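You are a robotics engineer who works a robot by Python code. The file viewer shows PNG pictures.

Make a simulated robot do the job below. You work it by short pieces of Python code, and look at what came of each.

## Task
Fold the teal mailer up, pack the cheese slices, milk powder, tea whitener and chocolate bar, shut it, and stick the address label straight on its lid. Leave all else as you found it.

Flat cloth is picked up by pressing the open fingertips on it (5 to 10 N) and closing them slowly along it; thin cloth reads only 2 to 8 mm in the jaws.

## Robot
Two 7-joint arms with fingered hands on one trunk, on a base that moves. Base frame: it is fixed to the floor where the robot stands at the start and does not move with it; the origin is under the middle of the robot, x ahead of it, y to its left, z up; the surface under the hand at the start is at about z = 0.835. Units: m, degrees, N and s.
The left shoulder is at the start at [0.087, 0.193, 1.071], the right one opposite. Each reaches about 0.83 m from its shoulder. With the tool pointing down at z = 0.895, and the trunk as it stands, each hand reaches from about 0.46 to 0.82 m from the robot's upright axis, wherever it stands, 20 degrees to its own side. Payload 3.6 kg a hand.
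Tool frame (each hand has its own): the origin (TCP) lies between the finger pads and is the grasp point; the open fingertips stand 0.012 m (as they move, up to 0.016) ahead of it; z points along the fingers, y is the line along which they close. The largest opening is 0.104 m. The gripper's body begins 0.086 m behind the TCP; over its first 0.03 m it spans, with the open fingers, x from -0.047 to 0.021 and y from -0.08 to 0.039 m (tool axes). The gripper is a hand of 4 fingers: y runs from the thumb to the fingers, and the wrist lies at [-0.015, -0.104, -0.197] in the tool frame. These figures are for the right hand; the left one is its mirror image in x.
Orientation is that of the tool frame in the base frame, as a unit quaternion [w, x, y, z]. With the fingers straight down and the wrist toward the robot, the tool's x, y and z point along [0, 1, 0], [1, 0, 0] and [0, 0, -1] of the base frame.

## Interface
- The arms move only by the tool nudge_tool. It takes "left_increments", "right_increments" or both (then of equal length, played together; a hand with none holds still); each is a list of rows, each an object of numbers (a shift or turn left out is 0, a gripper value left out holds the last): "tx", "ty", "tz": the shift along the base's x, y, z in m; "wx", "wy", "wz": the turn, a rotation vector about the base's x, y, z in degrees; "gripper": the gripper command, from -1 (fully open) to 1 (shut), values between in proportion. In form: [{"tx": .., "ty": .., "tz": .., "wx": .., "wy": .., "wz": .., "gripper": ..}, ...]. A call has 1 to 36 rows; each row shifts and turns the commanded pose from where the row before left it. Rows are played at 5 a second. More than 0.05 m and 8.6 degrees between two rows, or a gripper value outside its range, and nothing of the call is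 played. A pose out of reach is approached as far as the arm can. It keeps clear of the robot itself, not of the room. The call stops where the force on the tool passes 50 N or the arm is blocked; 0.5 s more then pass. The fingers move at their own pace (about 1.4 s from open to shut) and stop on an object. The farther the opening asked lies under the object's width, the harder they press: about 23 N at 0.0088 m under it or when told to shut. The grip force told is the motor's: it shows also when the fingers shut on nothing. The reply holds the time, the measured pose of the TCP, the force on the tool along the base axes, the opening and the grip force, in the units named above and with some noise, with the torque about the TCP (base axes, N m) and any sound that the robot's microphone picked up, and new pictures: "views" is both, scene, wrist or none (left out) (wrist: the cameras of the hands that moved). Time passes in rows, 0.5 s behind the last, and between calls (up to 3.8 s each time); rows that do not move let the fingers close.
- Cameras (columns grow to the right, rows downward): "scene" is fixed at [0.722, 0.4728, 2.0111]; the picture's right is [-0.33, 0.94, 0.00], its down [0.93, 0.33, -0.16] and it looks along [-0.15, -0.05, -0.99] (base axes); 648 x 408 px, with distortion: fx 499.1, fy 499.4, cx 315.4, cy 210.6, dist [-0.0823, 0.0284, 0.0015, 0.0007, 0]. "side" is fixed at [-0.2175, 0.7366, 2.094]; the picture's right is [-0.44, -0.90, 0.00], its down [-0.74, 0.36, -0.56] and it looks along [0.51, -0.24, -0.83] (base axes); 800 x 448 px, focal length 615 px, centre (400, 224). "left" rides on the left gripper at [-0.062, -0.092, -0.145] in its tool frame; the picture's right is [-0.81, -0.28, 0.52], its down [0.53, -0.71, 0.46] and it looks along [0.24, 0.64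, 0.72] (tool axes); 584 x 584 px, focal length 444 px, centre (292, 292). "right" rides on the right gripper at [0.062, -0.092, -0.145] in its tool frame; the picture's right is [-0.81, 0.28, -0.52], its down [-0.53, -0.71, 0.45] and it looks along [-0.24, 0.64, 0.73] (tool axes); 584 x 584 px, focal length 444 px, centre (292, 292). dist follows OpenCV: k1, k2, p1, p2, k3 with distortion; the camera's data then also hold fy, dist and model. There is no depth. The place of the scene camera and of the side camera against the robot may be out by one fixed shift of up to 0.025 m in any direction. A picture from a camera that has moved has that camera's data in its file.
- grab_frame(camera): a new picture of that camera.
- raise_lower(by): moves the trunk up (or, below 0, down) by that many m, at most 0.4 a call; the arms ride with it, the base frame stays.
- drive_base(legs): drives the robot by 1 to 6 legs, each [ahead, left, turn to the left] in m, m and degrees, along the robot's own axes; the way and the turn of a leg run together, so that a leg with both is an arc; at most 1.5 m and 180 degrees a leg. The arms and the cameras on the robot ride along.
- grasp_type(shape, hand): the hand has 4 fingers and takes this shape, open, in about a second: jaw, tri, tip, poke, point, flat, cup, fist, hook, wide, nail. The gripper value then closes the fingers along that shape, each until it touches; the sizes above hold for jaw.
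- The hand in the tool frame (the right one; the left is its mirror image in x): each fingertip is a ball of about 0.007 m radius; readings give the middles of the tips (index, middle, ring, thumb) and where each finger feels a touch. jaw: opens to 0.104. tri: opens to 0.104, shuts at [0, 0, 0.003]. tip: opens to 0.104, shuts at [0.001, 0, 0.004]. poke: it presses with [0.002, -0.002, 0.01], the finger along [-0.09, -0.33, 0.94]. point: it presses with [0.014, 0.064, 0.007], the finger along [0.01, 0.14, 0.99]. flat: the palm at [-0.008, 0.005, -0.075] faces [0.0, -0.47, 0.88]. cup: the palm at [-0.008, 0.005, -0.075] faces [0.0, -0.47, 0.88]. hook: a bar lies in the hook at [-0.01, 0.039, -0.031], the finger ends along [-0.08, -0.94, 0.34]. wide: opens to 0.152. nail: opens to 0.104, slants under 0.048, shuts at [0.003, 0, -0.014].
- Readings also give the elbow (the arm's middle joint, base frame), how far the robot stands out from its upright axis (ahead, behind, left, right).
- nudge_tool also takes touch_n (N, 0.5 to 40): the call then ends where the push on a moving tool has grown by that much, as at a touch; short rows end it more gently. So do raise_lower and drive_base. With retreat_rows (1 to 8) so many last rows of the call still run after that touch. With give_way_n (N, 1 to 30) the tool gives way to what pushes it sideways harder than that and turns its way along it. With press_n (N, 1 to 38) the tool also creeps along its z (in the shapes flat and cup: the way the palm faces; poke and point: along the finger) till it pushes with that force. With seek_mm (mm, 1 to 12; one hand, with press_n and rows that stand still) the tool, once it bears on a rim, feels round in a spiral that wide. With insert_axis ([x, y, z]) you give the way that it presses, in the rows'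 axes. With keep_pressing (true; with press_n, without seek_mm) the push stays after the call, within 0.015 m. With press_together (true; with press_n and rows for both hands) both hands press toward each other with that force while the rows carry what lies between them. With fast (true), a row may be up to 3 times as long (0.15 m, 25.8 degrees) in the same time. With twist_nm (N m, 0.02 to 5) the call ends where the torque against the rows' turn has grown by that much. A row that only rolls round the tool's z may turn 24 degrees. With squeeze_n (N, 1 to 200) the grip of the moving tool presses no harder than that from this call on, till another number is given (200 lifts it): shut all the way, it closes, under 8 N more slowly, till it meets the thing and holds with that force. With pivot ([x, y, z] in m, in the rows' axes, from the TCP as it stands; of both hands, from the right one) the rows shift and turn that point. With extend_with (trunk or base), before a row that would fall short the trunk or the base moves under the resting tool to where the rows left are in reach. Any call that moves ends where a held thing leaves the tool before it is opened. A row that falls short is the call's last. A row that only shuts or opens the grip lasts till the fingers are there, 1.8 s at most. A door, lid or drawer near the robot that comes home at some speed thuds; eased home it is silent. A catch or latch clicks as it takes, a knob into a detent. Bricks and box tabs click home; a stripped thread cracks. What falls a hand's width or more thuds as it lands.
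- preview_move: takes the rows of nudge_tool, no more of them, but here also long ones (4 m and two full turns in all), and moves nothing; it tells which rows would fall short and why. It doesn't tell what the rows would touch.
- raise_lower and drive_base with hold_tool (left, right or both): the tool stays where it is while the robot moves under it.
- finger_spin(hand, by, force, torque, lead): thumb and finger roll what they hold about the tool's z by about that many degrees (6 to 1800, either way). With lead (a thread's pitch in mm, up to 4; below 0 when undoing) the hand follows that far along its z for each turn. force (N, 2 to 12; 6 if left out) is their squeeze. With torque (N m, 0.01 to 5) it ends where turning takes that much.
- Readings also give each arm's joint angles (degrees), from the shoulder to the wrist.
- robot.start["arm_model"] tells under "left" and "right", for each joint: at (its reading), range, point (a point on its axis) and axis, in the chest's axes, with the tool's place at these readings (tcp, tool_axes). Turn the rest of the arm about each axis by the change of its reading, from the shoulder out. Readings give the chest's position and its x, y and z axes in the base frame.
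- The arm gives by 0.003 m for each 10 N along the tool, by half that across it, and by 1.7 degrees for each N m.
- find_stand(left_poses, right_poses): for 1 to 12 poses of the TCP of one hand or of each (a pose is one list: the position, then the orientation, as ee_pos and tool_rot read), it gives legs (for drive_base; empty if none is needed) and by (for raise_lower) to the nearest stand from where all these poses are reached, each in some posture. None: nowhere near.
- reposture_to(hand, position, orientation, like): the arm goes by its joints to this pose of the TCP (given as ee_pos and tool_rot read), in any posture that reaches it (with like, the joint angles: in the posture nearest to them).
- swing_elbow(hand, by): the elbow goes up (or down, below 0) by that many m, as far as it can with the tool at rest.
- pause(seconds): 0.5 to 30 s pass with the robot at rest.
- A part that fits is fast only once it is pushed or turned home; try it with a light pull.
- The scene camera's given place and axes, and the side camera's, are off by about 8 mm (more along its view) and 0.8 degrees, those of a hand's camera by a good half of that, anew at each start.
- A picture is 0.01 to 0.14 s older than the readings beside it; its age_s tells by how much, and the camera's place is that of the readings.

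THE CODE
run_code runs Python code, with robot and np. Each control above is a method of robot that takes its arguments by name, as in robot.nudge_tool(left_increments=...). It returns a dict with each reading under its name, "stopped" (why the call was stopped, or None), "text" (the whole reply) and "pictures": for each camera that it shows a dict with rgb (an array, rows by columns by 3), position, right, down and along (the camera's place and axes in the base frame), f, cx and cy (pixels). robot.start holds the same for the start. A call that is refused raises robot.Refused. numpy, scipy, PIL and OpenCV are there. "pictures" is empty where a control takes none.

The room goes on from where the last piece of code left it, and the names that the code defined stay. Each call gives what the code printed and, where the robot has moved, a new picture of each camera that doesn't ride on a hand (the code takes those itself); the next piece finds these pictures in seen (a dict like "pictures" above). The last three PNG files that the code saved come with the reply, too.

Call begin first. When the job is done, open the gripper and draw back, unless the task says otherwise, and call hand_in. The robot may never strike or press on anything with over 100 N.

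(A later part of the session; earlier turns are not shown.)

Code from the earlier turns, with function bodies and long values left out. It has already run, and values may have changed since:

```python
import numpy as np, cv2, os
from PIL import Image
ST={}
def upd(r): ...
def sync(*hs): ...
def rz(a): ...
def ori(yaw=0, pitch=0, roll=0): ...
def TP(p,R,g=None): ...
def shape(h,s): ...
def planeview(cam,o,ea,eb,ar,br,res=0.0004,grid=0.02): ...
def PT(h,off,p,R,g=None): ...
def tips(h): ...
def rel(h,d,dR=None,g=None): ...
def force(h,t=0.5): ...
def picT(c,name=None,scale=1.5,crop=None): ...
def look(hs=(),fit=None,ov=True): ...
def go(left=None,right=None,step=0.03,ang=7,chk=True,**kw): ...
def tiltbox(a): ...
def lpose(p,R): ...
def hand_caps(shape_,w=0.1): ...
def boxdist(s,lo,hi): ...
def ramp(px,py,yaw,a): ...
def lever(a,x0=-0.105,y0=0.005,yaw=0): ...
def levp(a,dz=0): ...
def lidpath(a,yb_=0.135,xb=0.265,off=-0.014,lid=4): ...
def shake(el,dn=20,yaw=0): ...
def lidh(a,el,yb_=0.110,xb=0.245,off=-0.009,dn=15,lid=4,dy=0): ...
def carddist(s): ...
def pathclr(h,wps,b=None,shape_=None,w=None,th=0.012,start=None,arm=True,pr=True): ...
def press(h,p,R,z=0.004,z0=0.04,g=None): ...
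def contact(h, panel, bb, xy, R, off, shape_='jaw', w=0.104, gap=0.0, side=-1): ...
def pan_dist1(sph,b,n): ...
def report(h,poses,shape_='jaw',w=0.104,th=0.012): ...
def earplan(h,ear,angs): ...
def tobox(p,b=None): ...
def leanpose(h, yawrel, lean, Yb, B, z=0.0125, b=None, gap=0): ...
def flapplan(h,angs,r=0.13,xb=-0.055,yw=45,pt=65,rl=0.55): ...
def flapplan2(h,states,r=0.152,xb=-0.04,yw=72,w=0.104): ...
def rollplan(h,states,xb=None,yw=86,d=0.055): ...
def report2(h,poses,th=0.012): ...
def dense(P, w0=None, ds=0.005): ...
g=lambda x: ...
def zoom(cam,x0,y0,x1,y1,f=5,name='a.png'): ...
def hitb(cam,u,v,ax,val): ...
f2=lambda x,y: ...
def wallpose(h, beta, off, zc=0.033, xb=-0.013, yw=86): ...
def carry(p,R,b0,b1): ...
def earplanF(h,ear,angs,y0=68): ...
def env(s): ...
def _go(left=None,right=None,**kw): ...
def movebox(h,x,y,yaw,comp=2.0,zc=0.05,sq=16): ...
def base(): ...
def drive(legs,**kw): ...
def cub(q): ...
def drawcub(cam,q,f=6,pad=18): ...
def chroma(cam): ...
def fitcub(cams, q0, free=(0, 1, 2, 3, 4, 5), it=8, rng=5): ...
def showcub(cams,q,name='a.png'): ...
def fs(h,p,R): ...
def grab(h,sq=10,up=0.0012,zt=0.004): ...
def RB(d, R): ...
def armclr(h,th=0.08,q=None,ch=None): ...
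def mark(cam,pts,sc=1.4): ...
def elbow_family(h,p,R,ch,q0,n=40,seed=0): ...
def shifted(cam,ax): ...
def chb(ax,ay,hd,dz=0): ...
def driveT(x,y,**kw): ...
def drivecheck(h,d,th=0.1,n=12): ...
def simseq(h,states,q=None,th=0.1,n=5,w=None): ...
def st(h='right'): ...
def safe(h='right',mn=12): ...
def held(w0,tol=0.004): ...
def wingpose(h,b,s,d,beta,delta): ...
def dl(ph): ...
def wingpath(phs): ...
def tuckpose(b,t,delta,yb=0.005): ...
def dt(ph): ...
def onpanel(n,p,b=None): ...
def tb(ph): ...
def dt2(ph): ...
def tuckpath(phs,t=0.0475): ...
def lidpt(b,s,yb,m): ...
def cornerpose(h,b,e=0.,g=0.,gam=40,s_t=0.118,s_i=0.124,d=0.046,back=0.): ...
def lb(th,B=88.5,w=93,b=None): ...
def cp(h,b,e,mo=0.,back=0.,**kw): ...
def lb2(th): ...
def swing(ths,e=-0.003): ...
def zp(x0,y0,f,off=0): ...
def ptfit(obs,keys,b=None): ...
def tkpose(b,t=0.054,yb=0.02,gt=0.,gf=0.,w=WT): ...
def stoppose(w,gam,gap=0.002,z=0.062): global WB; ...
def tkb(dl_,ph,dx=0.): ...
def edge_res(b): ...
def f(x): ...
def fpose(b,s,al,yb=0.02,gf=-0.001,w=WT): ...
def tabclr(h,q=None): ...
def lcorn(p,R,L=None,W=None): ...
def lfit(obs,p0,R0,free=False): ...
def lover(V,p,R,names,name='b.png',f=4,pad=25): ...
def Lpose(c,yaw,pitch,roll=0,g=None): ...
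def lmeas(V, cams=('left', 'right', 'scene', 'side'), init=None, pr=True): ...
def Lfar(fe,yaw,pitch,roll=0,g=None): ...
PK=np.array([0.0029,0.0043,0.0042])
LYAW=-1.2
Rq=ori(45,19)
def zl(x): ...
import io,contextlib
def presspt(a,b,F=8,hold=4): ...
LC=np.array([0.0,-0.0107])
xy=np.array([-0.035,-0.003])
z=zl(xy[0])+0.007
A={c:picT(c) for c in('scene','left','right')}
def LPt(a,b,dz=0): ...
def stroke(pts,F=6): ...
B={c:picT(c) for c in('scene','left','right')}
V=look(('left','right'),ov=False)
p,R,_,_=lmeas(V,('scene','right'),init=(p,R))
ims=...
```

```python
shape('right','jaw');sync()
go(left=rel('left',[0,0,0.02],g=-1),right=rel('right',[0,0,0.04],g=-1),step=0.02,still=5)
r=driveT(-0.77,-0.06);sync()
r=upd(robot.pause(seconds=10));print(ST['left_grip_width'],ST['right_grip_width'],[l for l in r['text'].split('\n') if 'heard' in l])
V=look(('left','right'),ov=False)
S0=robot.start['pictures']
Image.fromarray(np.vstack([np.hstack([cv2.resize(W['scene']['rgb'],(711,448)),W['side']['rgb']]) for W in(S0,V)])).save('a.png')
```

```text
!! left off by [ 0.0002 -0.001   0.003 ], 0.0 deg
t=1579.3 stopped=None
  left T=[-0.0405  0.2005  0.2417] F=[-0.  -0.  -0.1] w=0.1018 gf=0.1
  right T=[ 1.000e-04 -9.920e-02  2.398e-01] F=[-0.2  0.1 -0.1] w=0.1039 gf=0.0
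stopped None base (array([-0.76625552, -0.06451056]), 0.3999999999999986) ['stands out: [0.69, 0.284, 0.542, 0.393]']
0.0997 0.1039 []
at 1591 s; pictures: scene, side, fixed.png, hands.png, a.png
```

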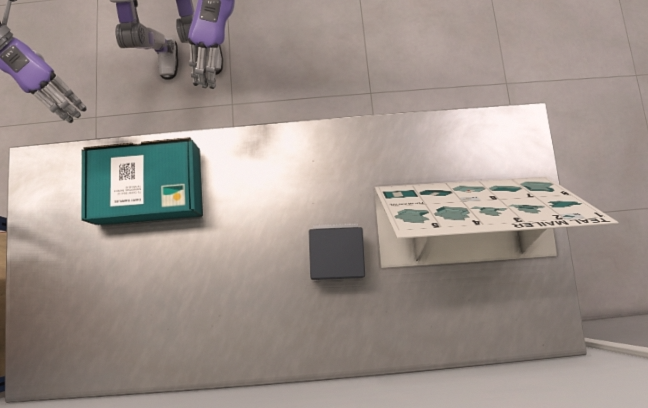

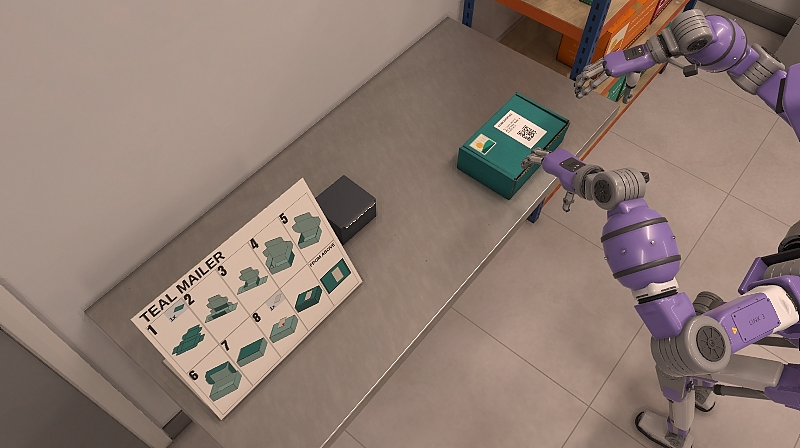

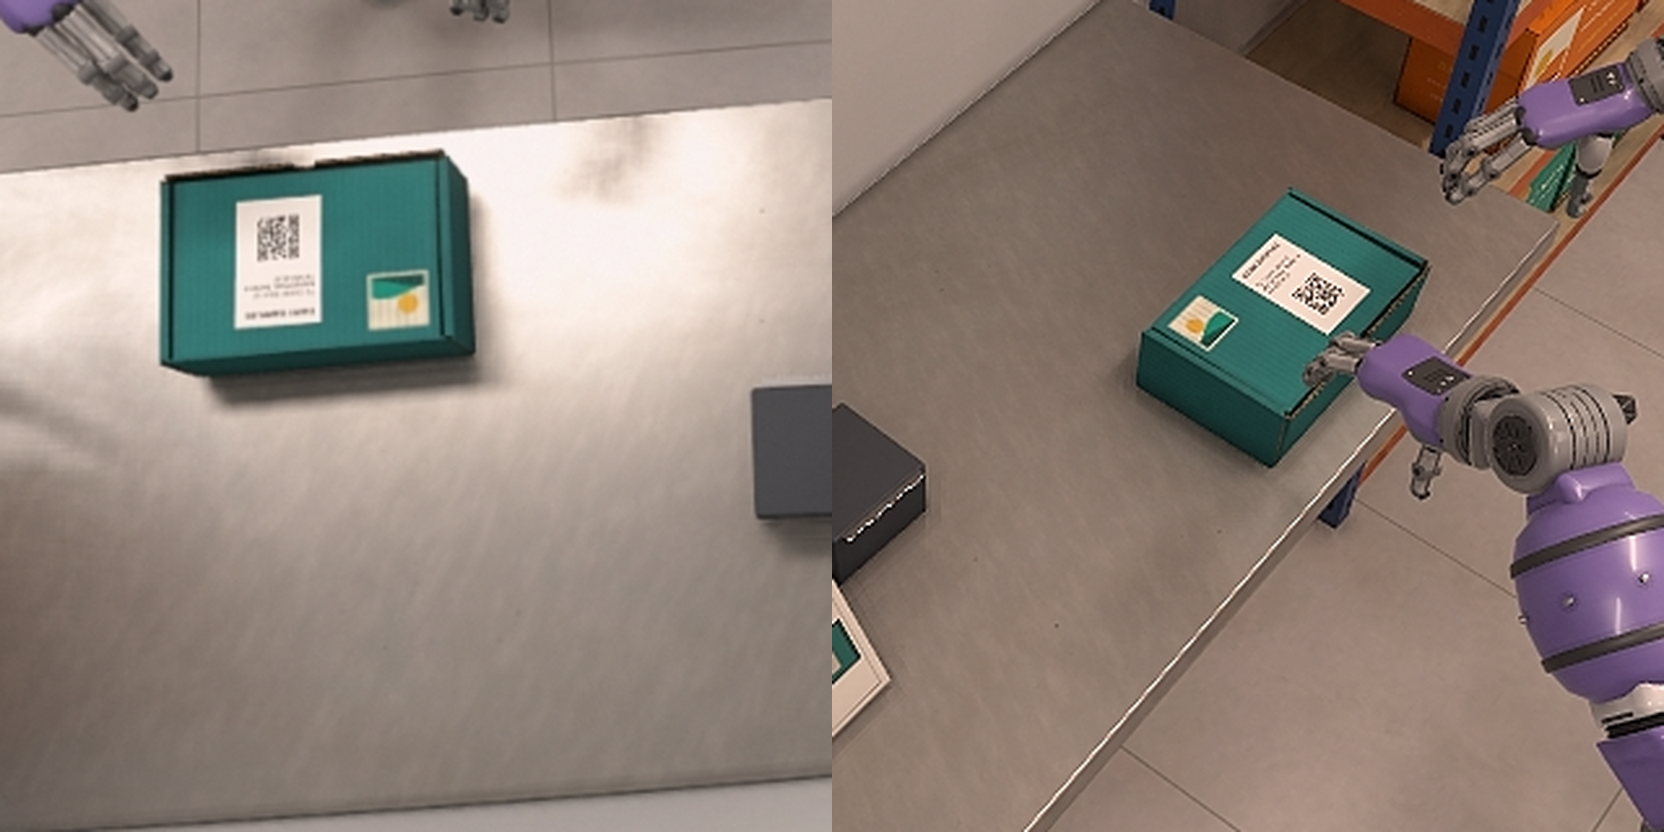

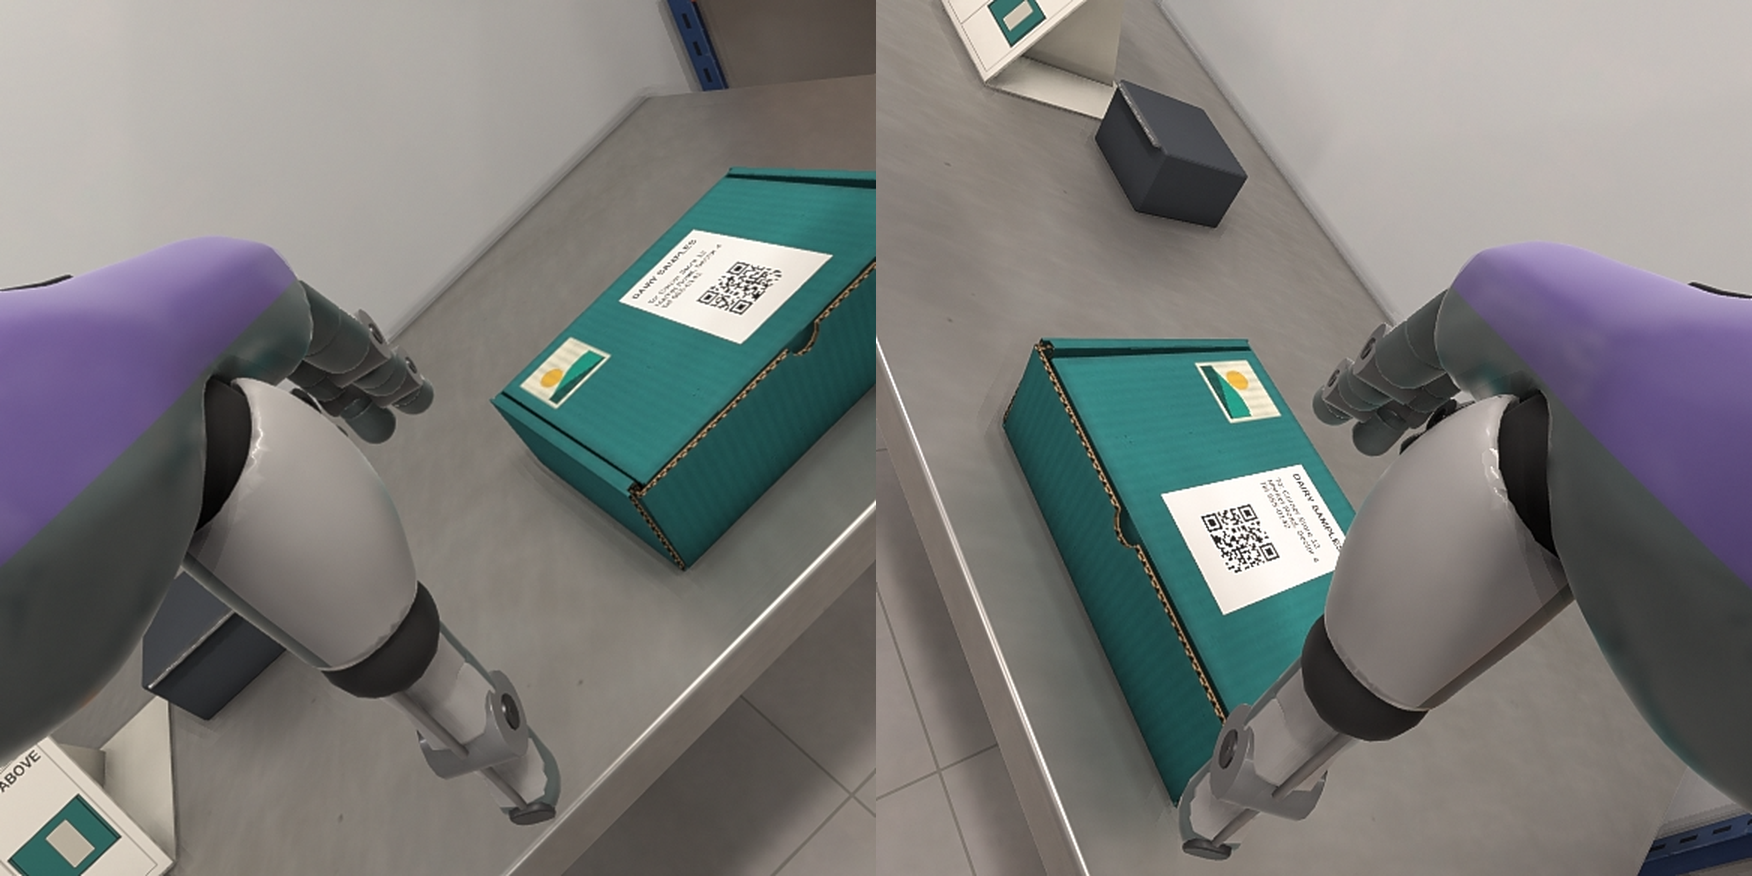

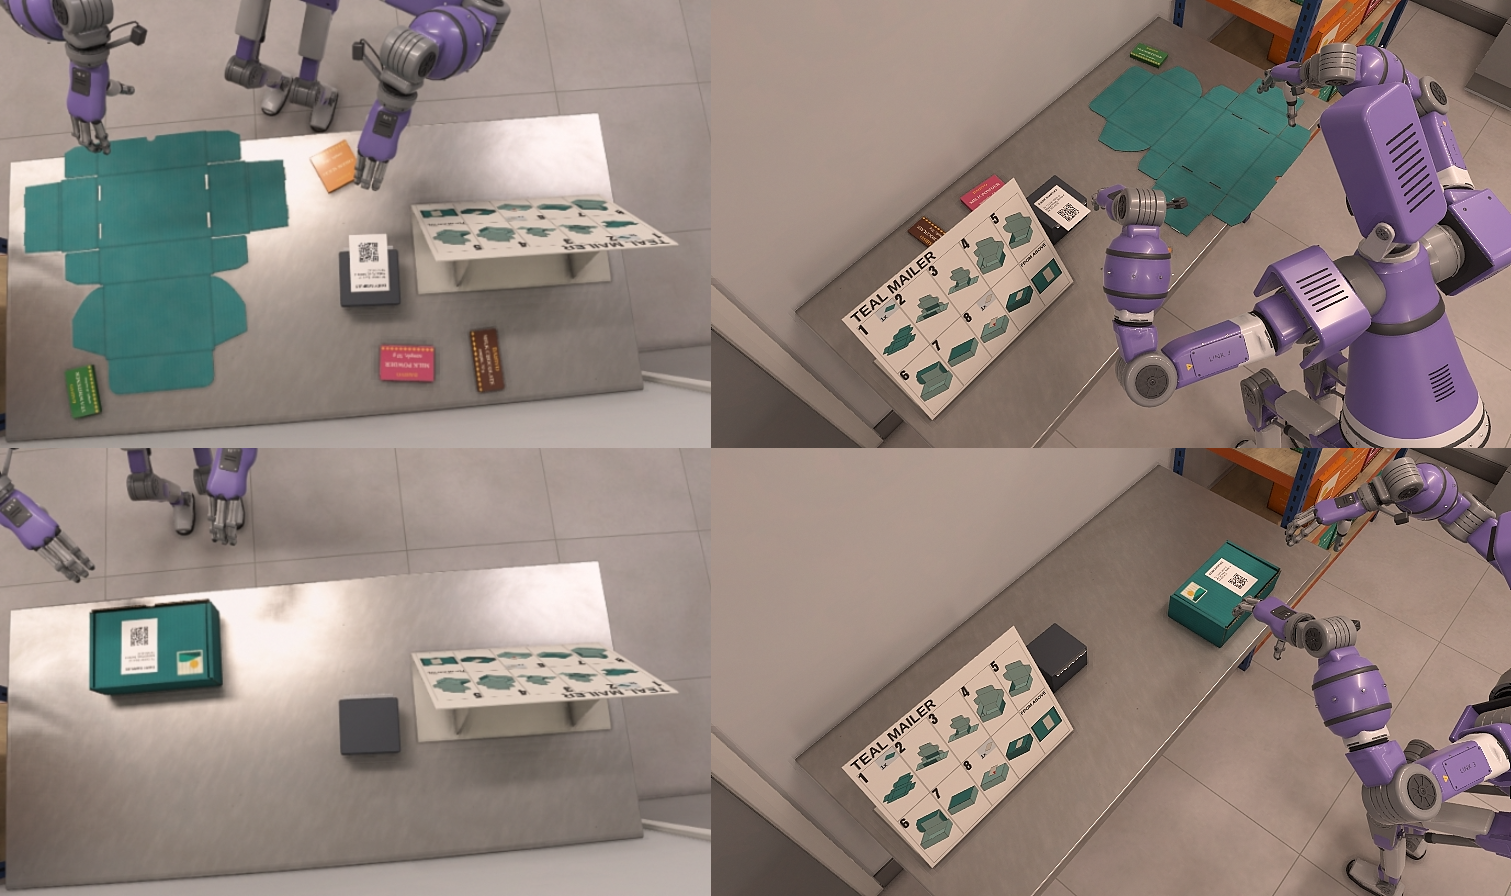

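Request:
hand_in()

```text
Handed in.
```

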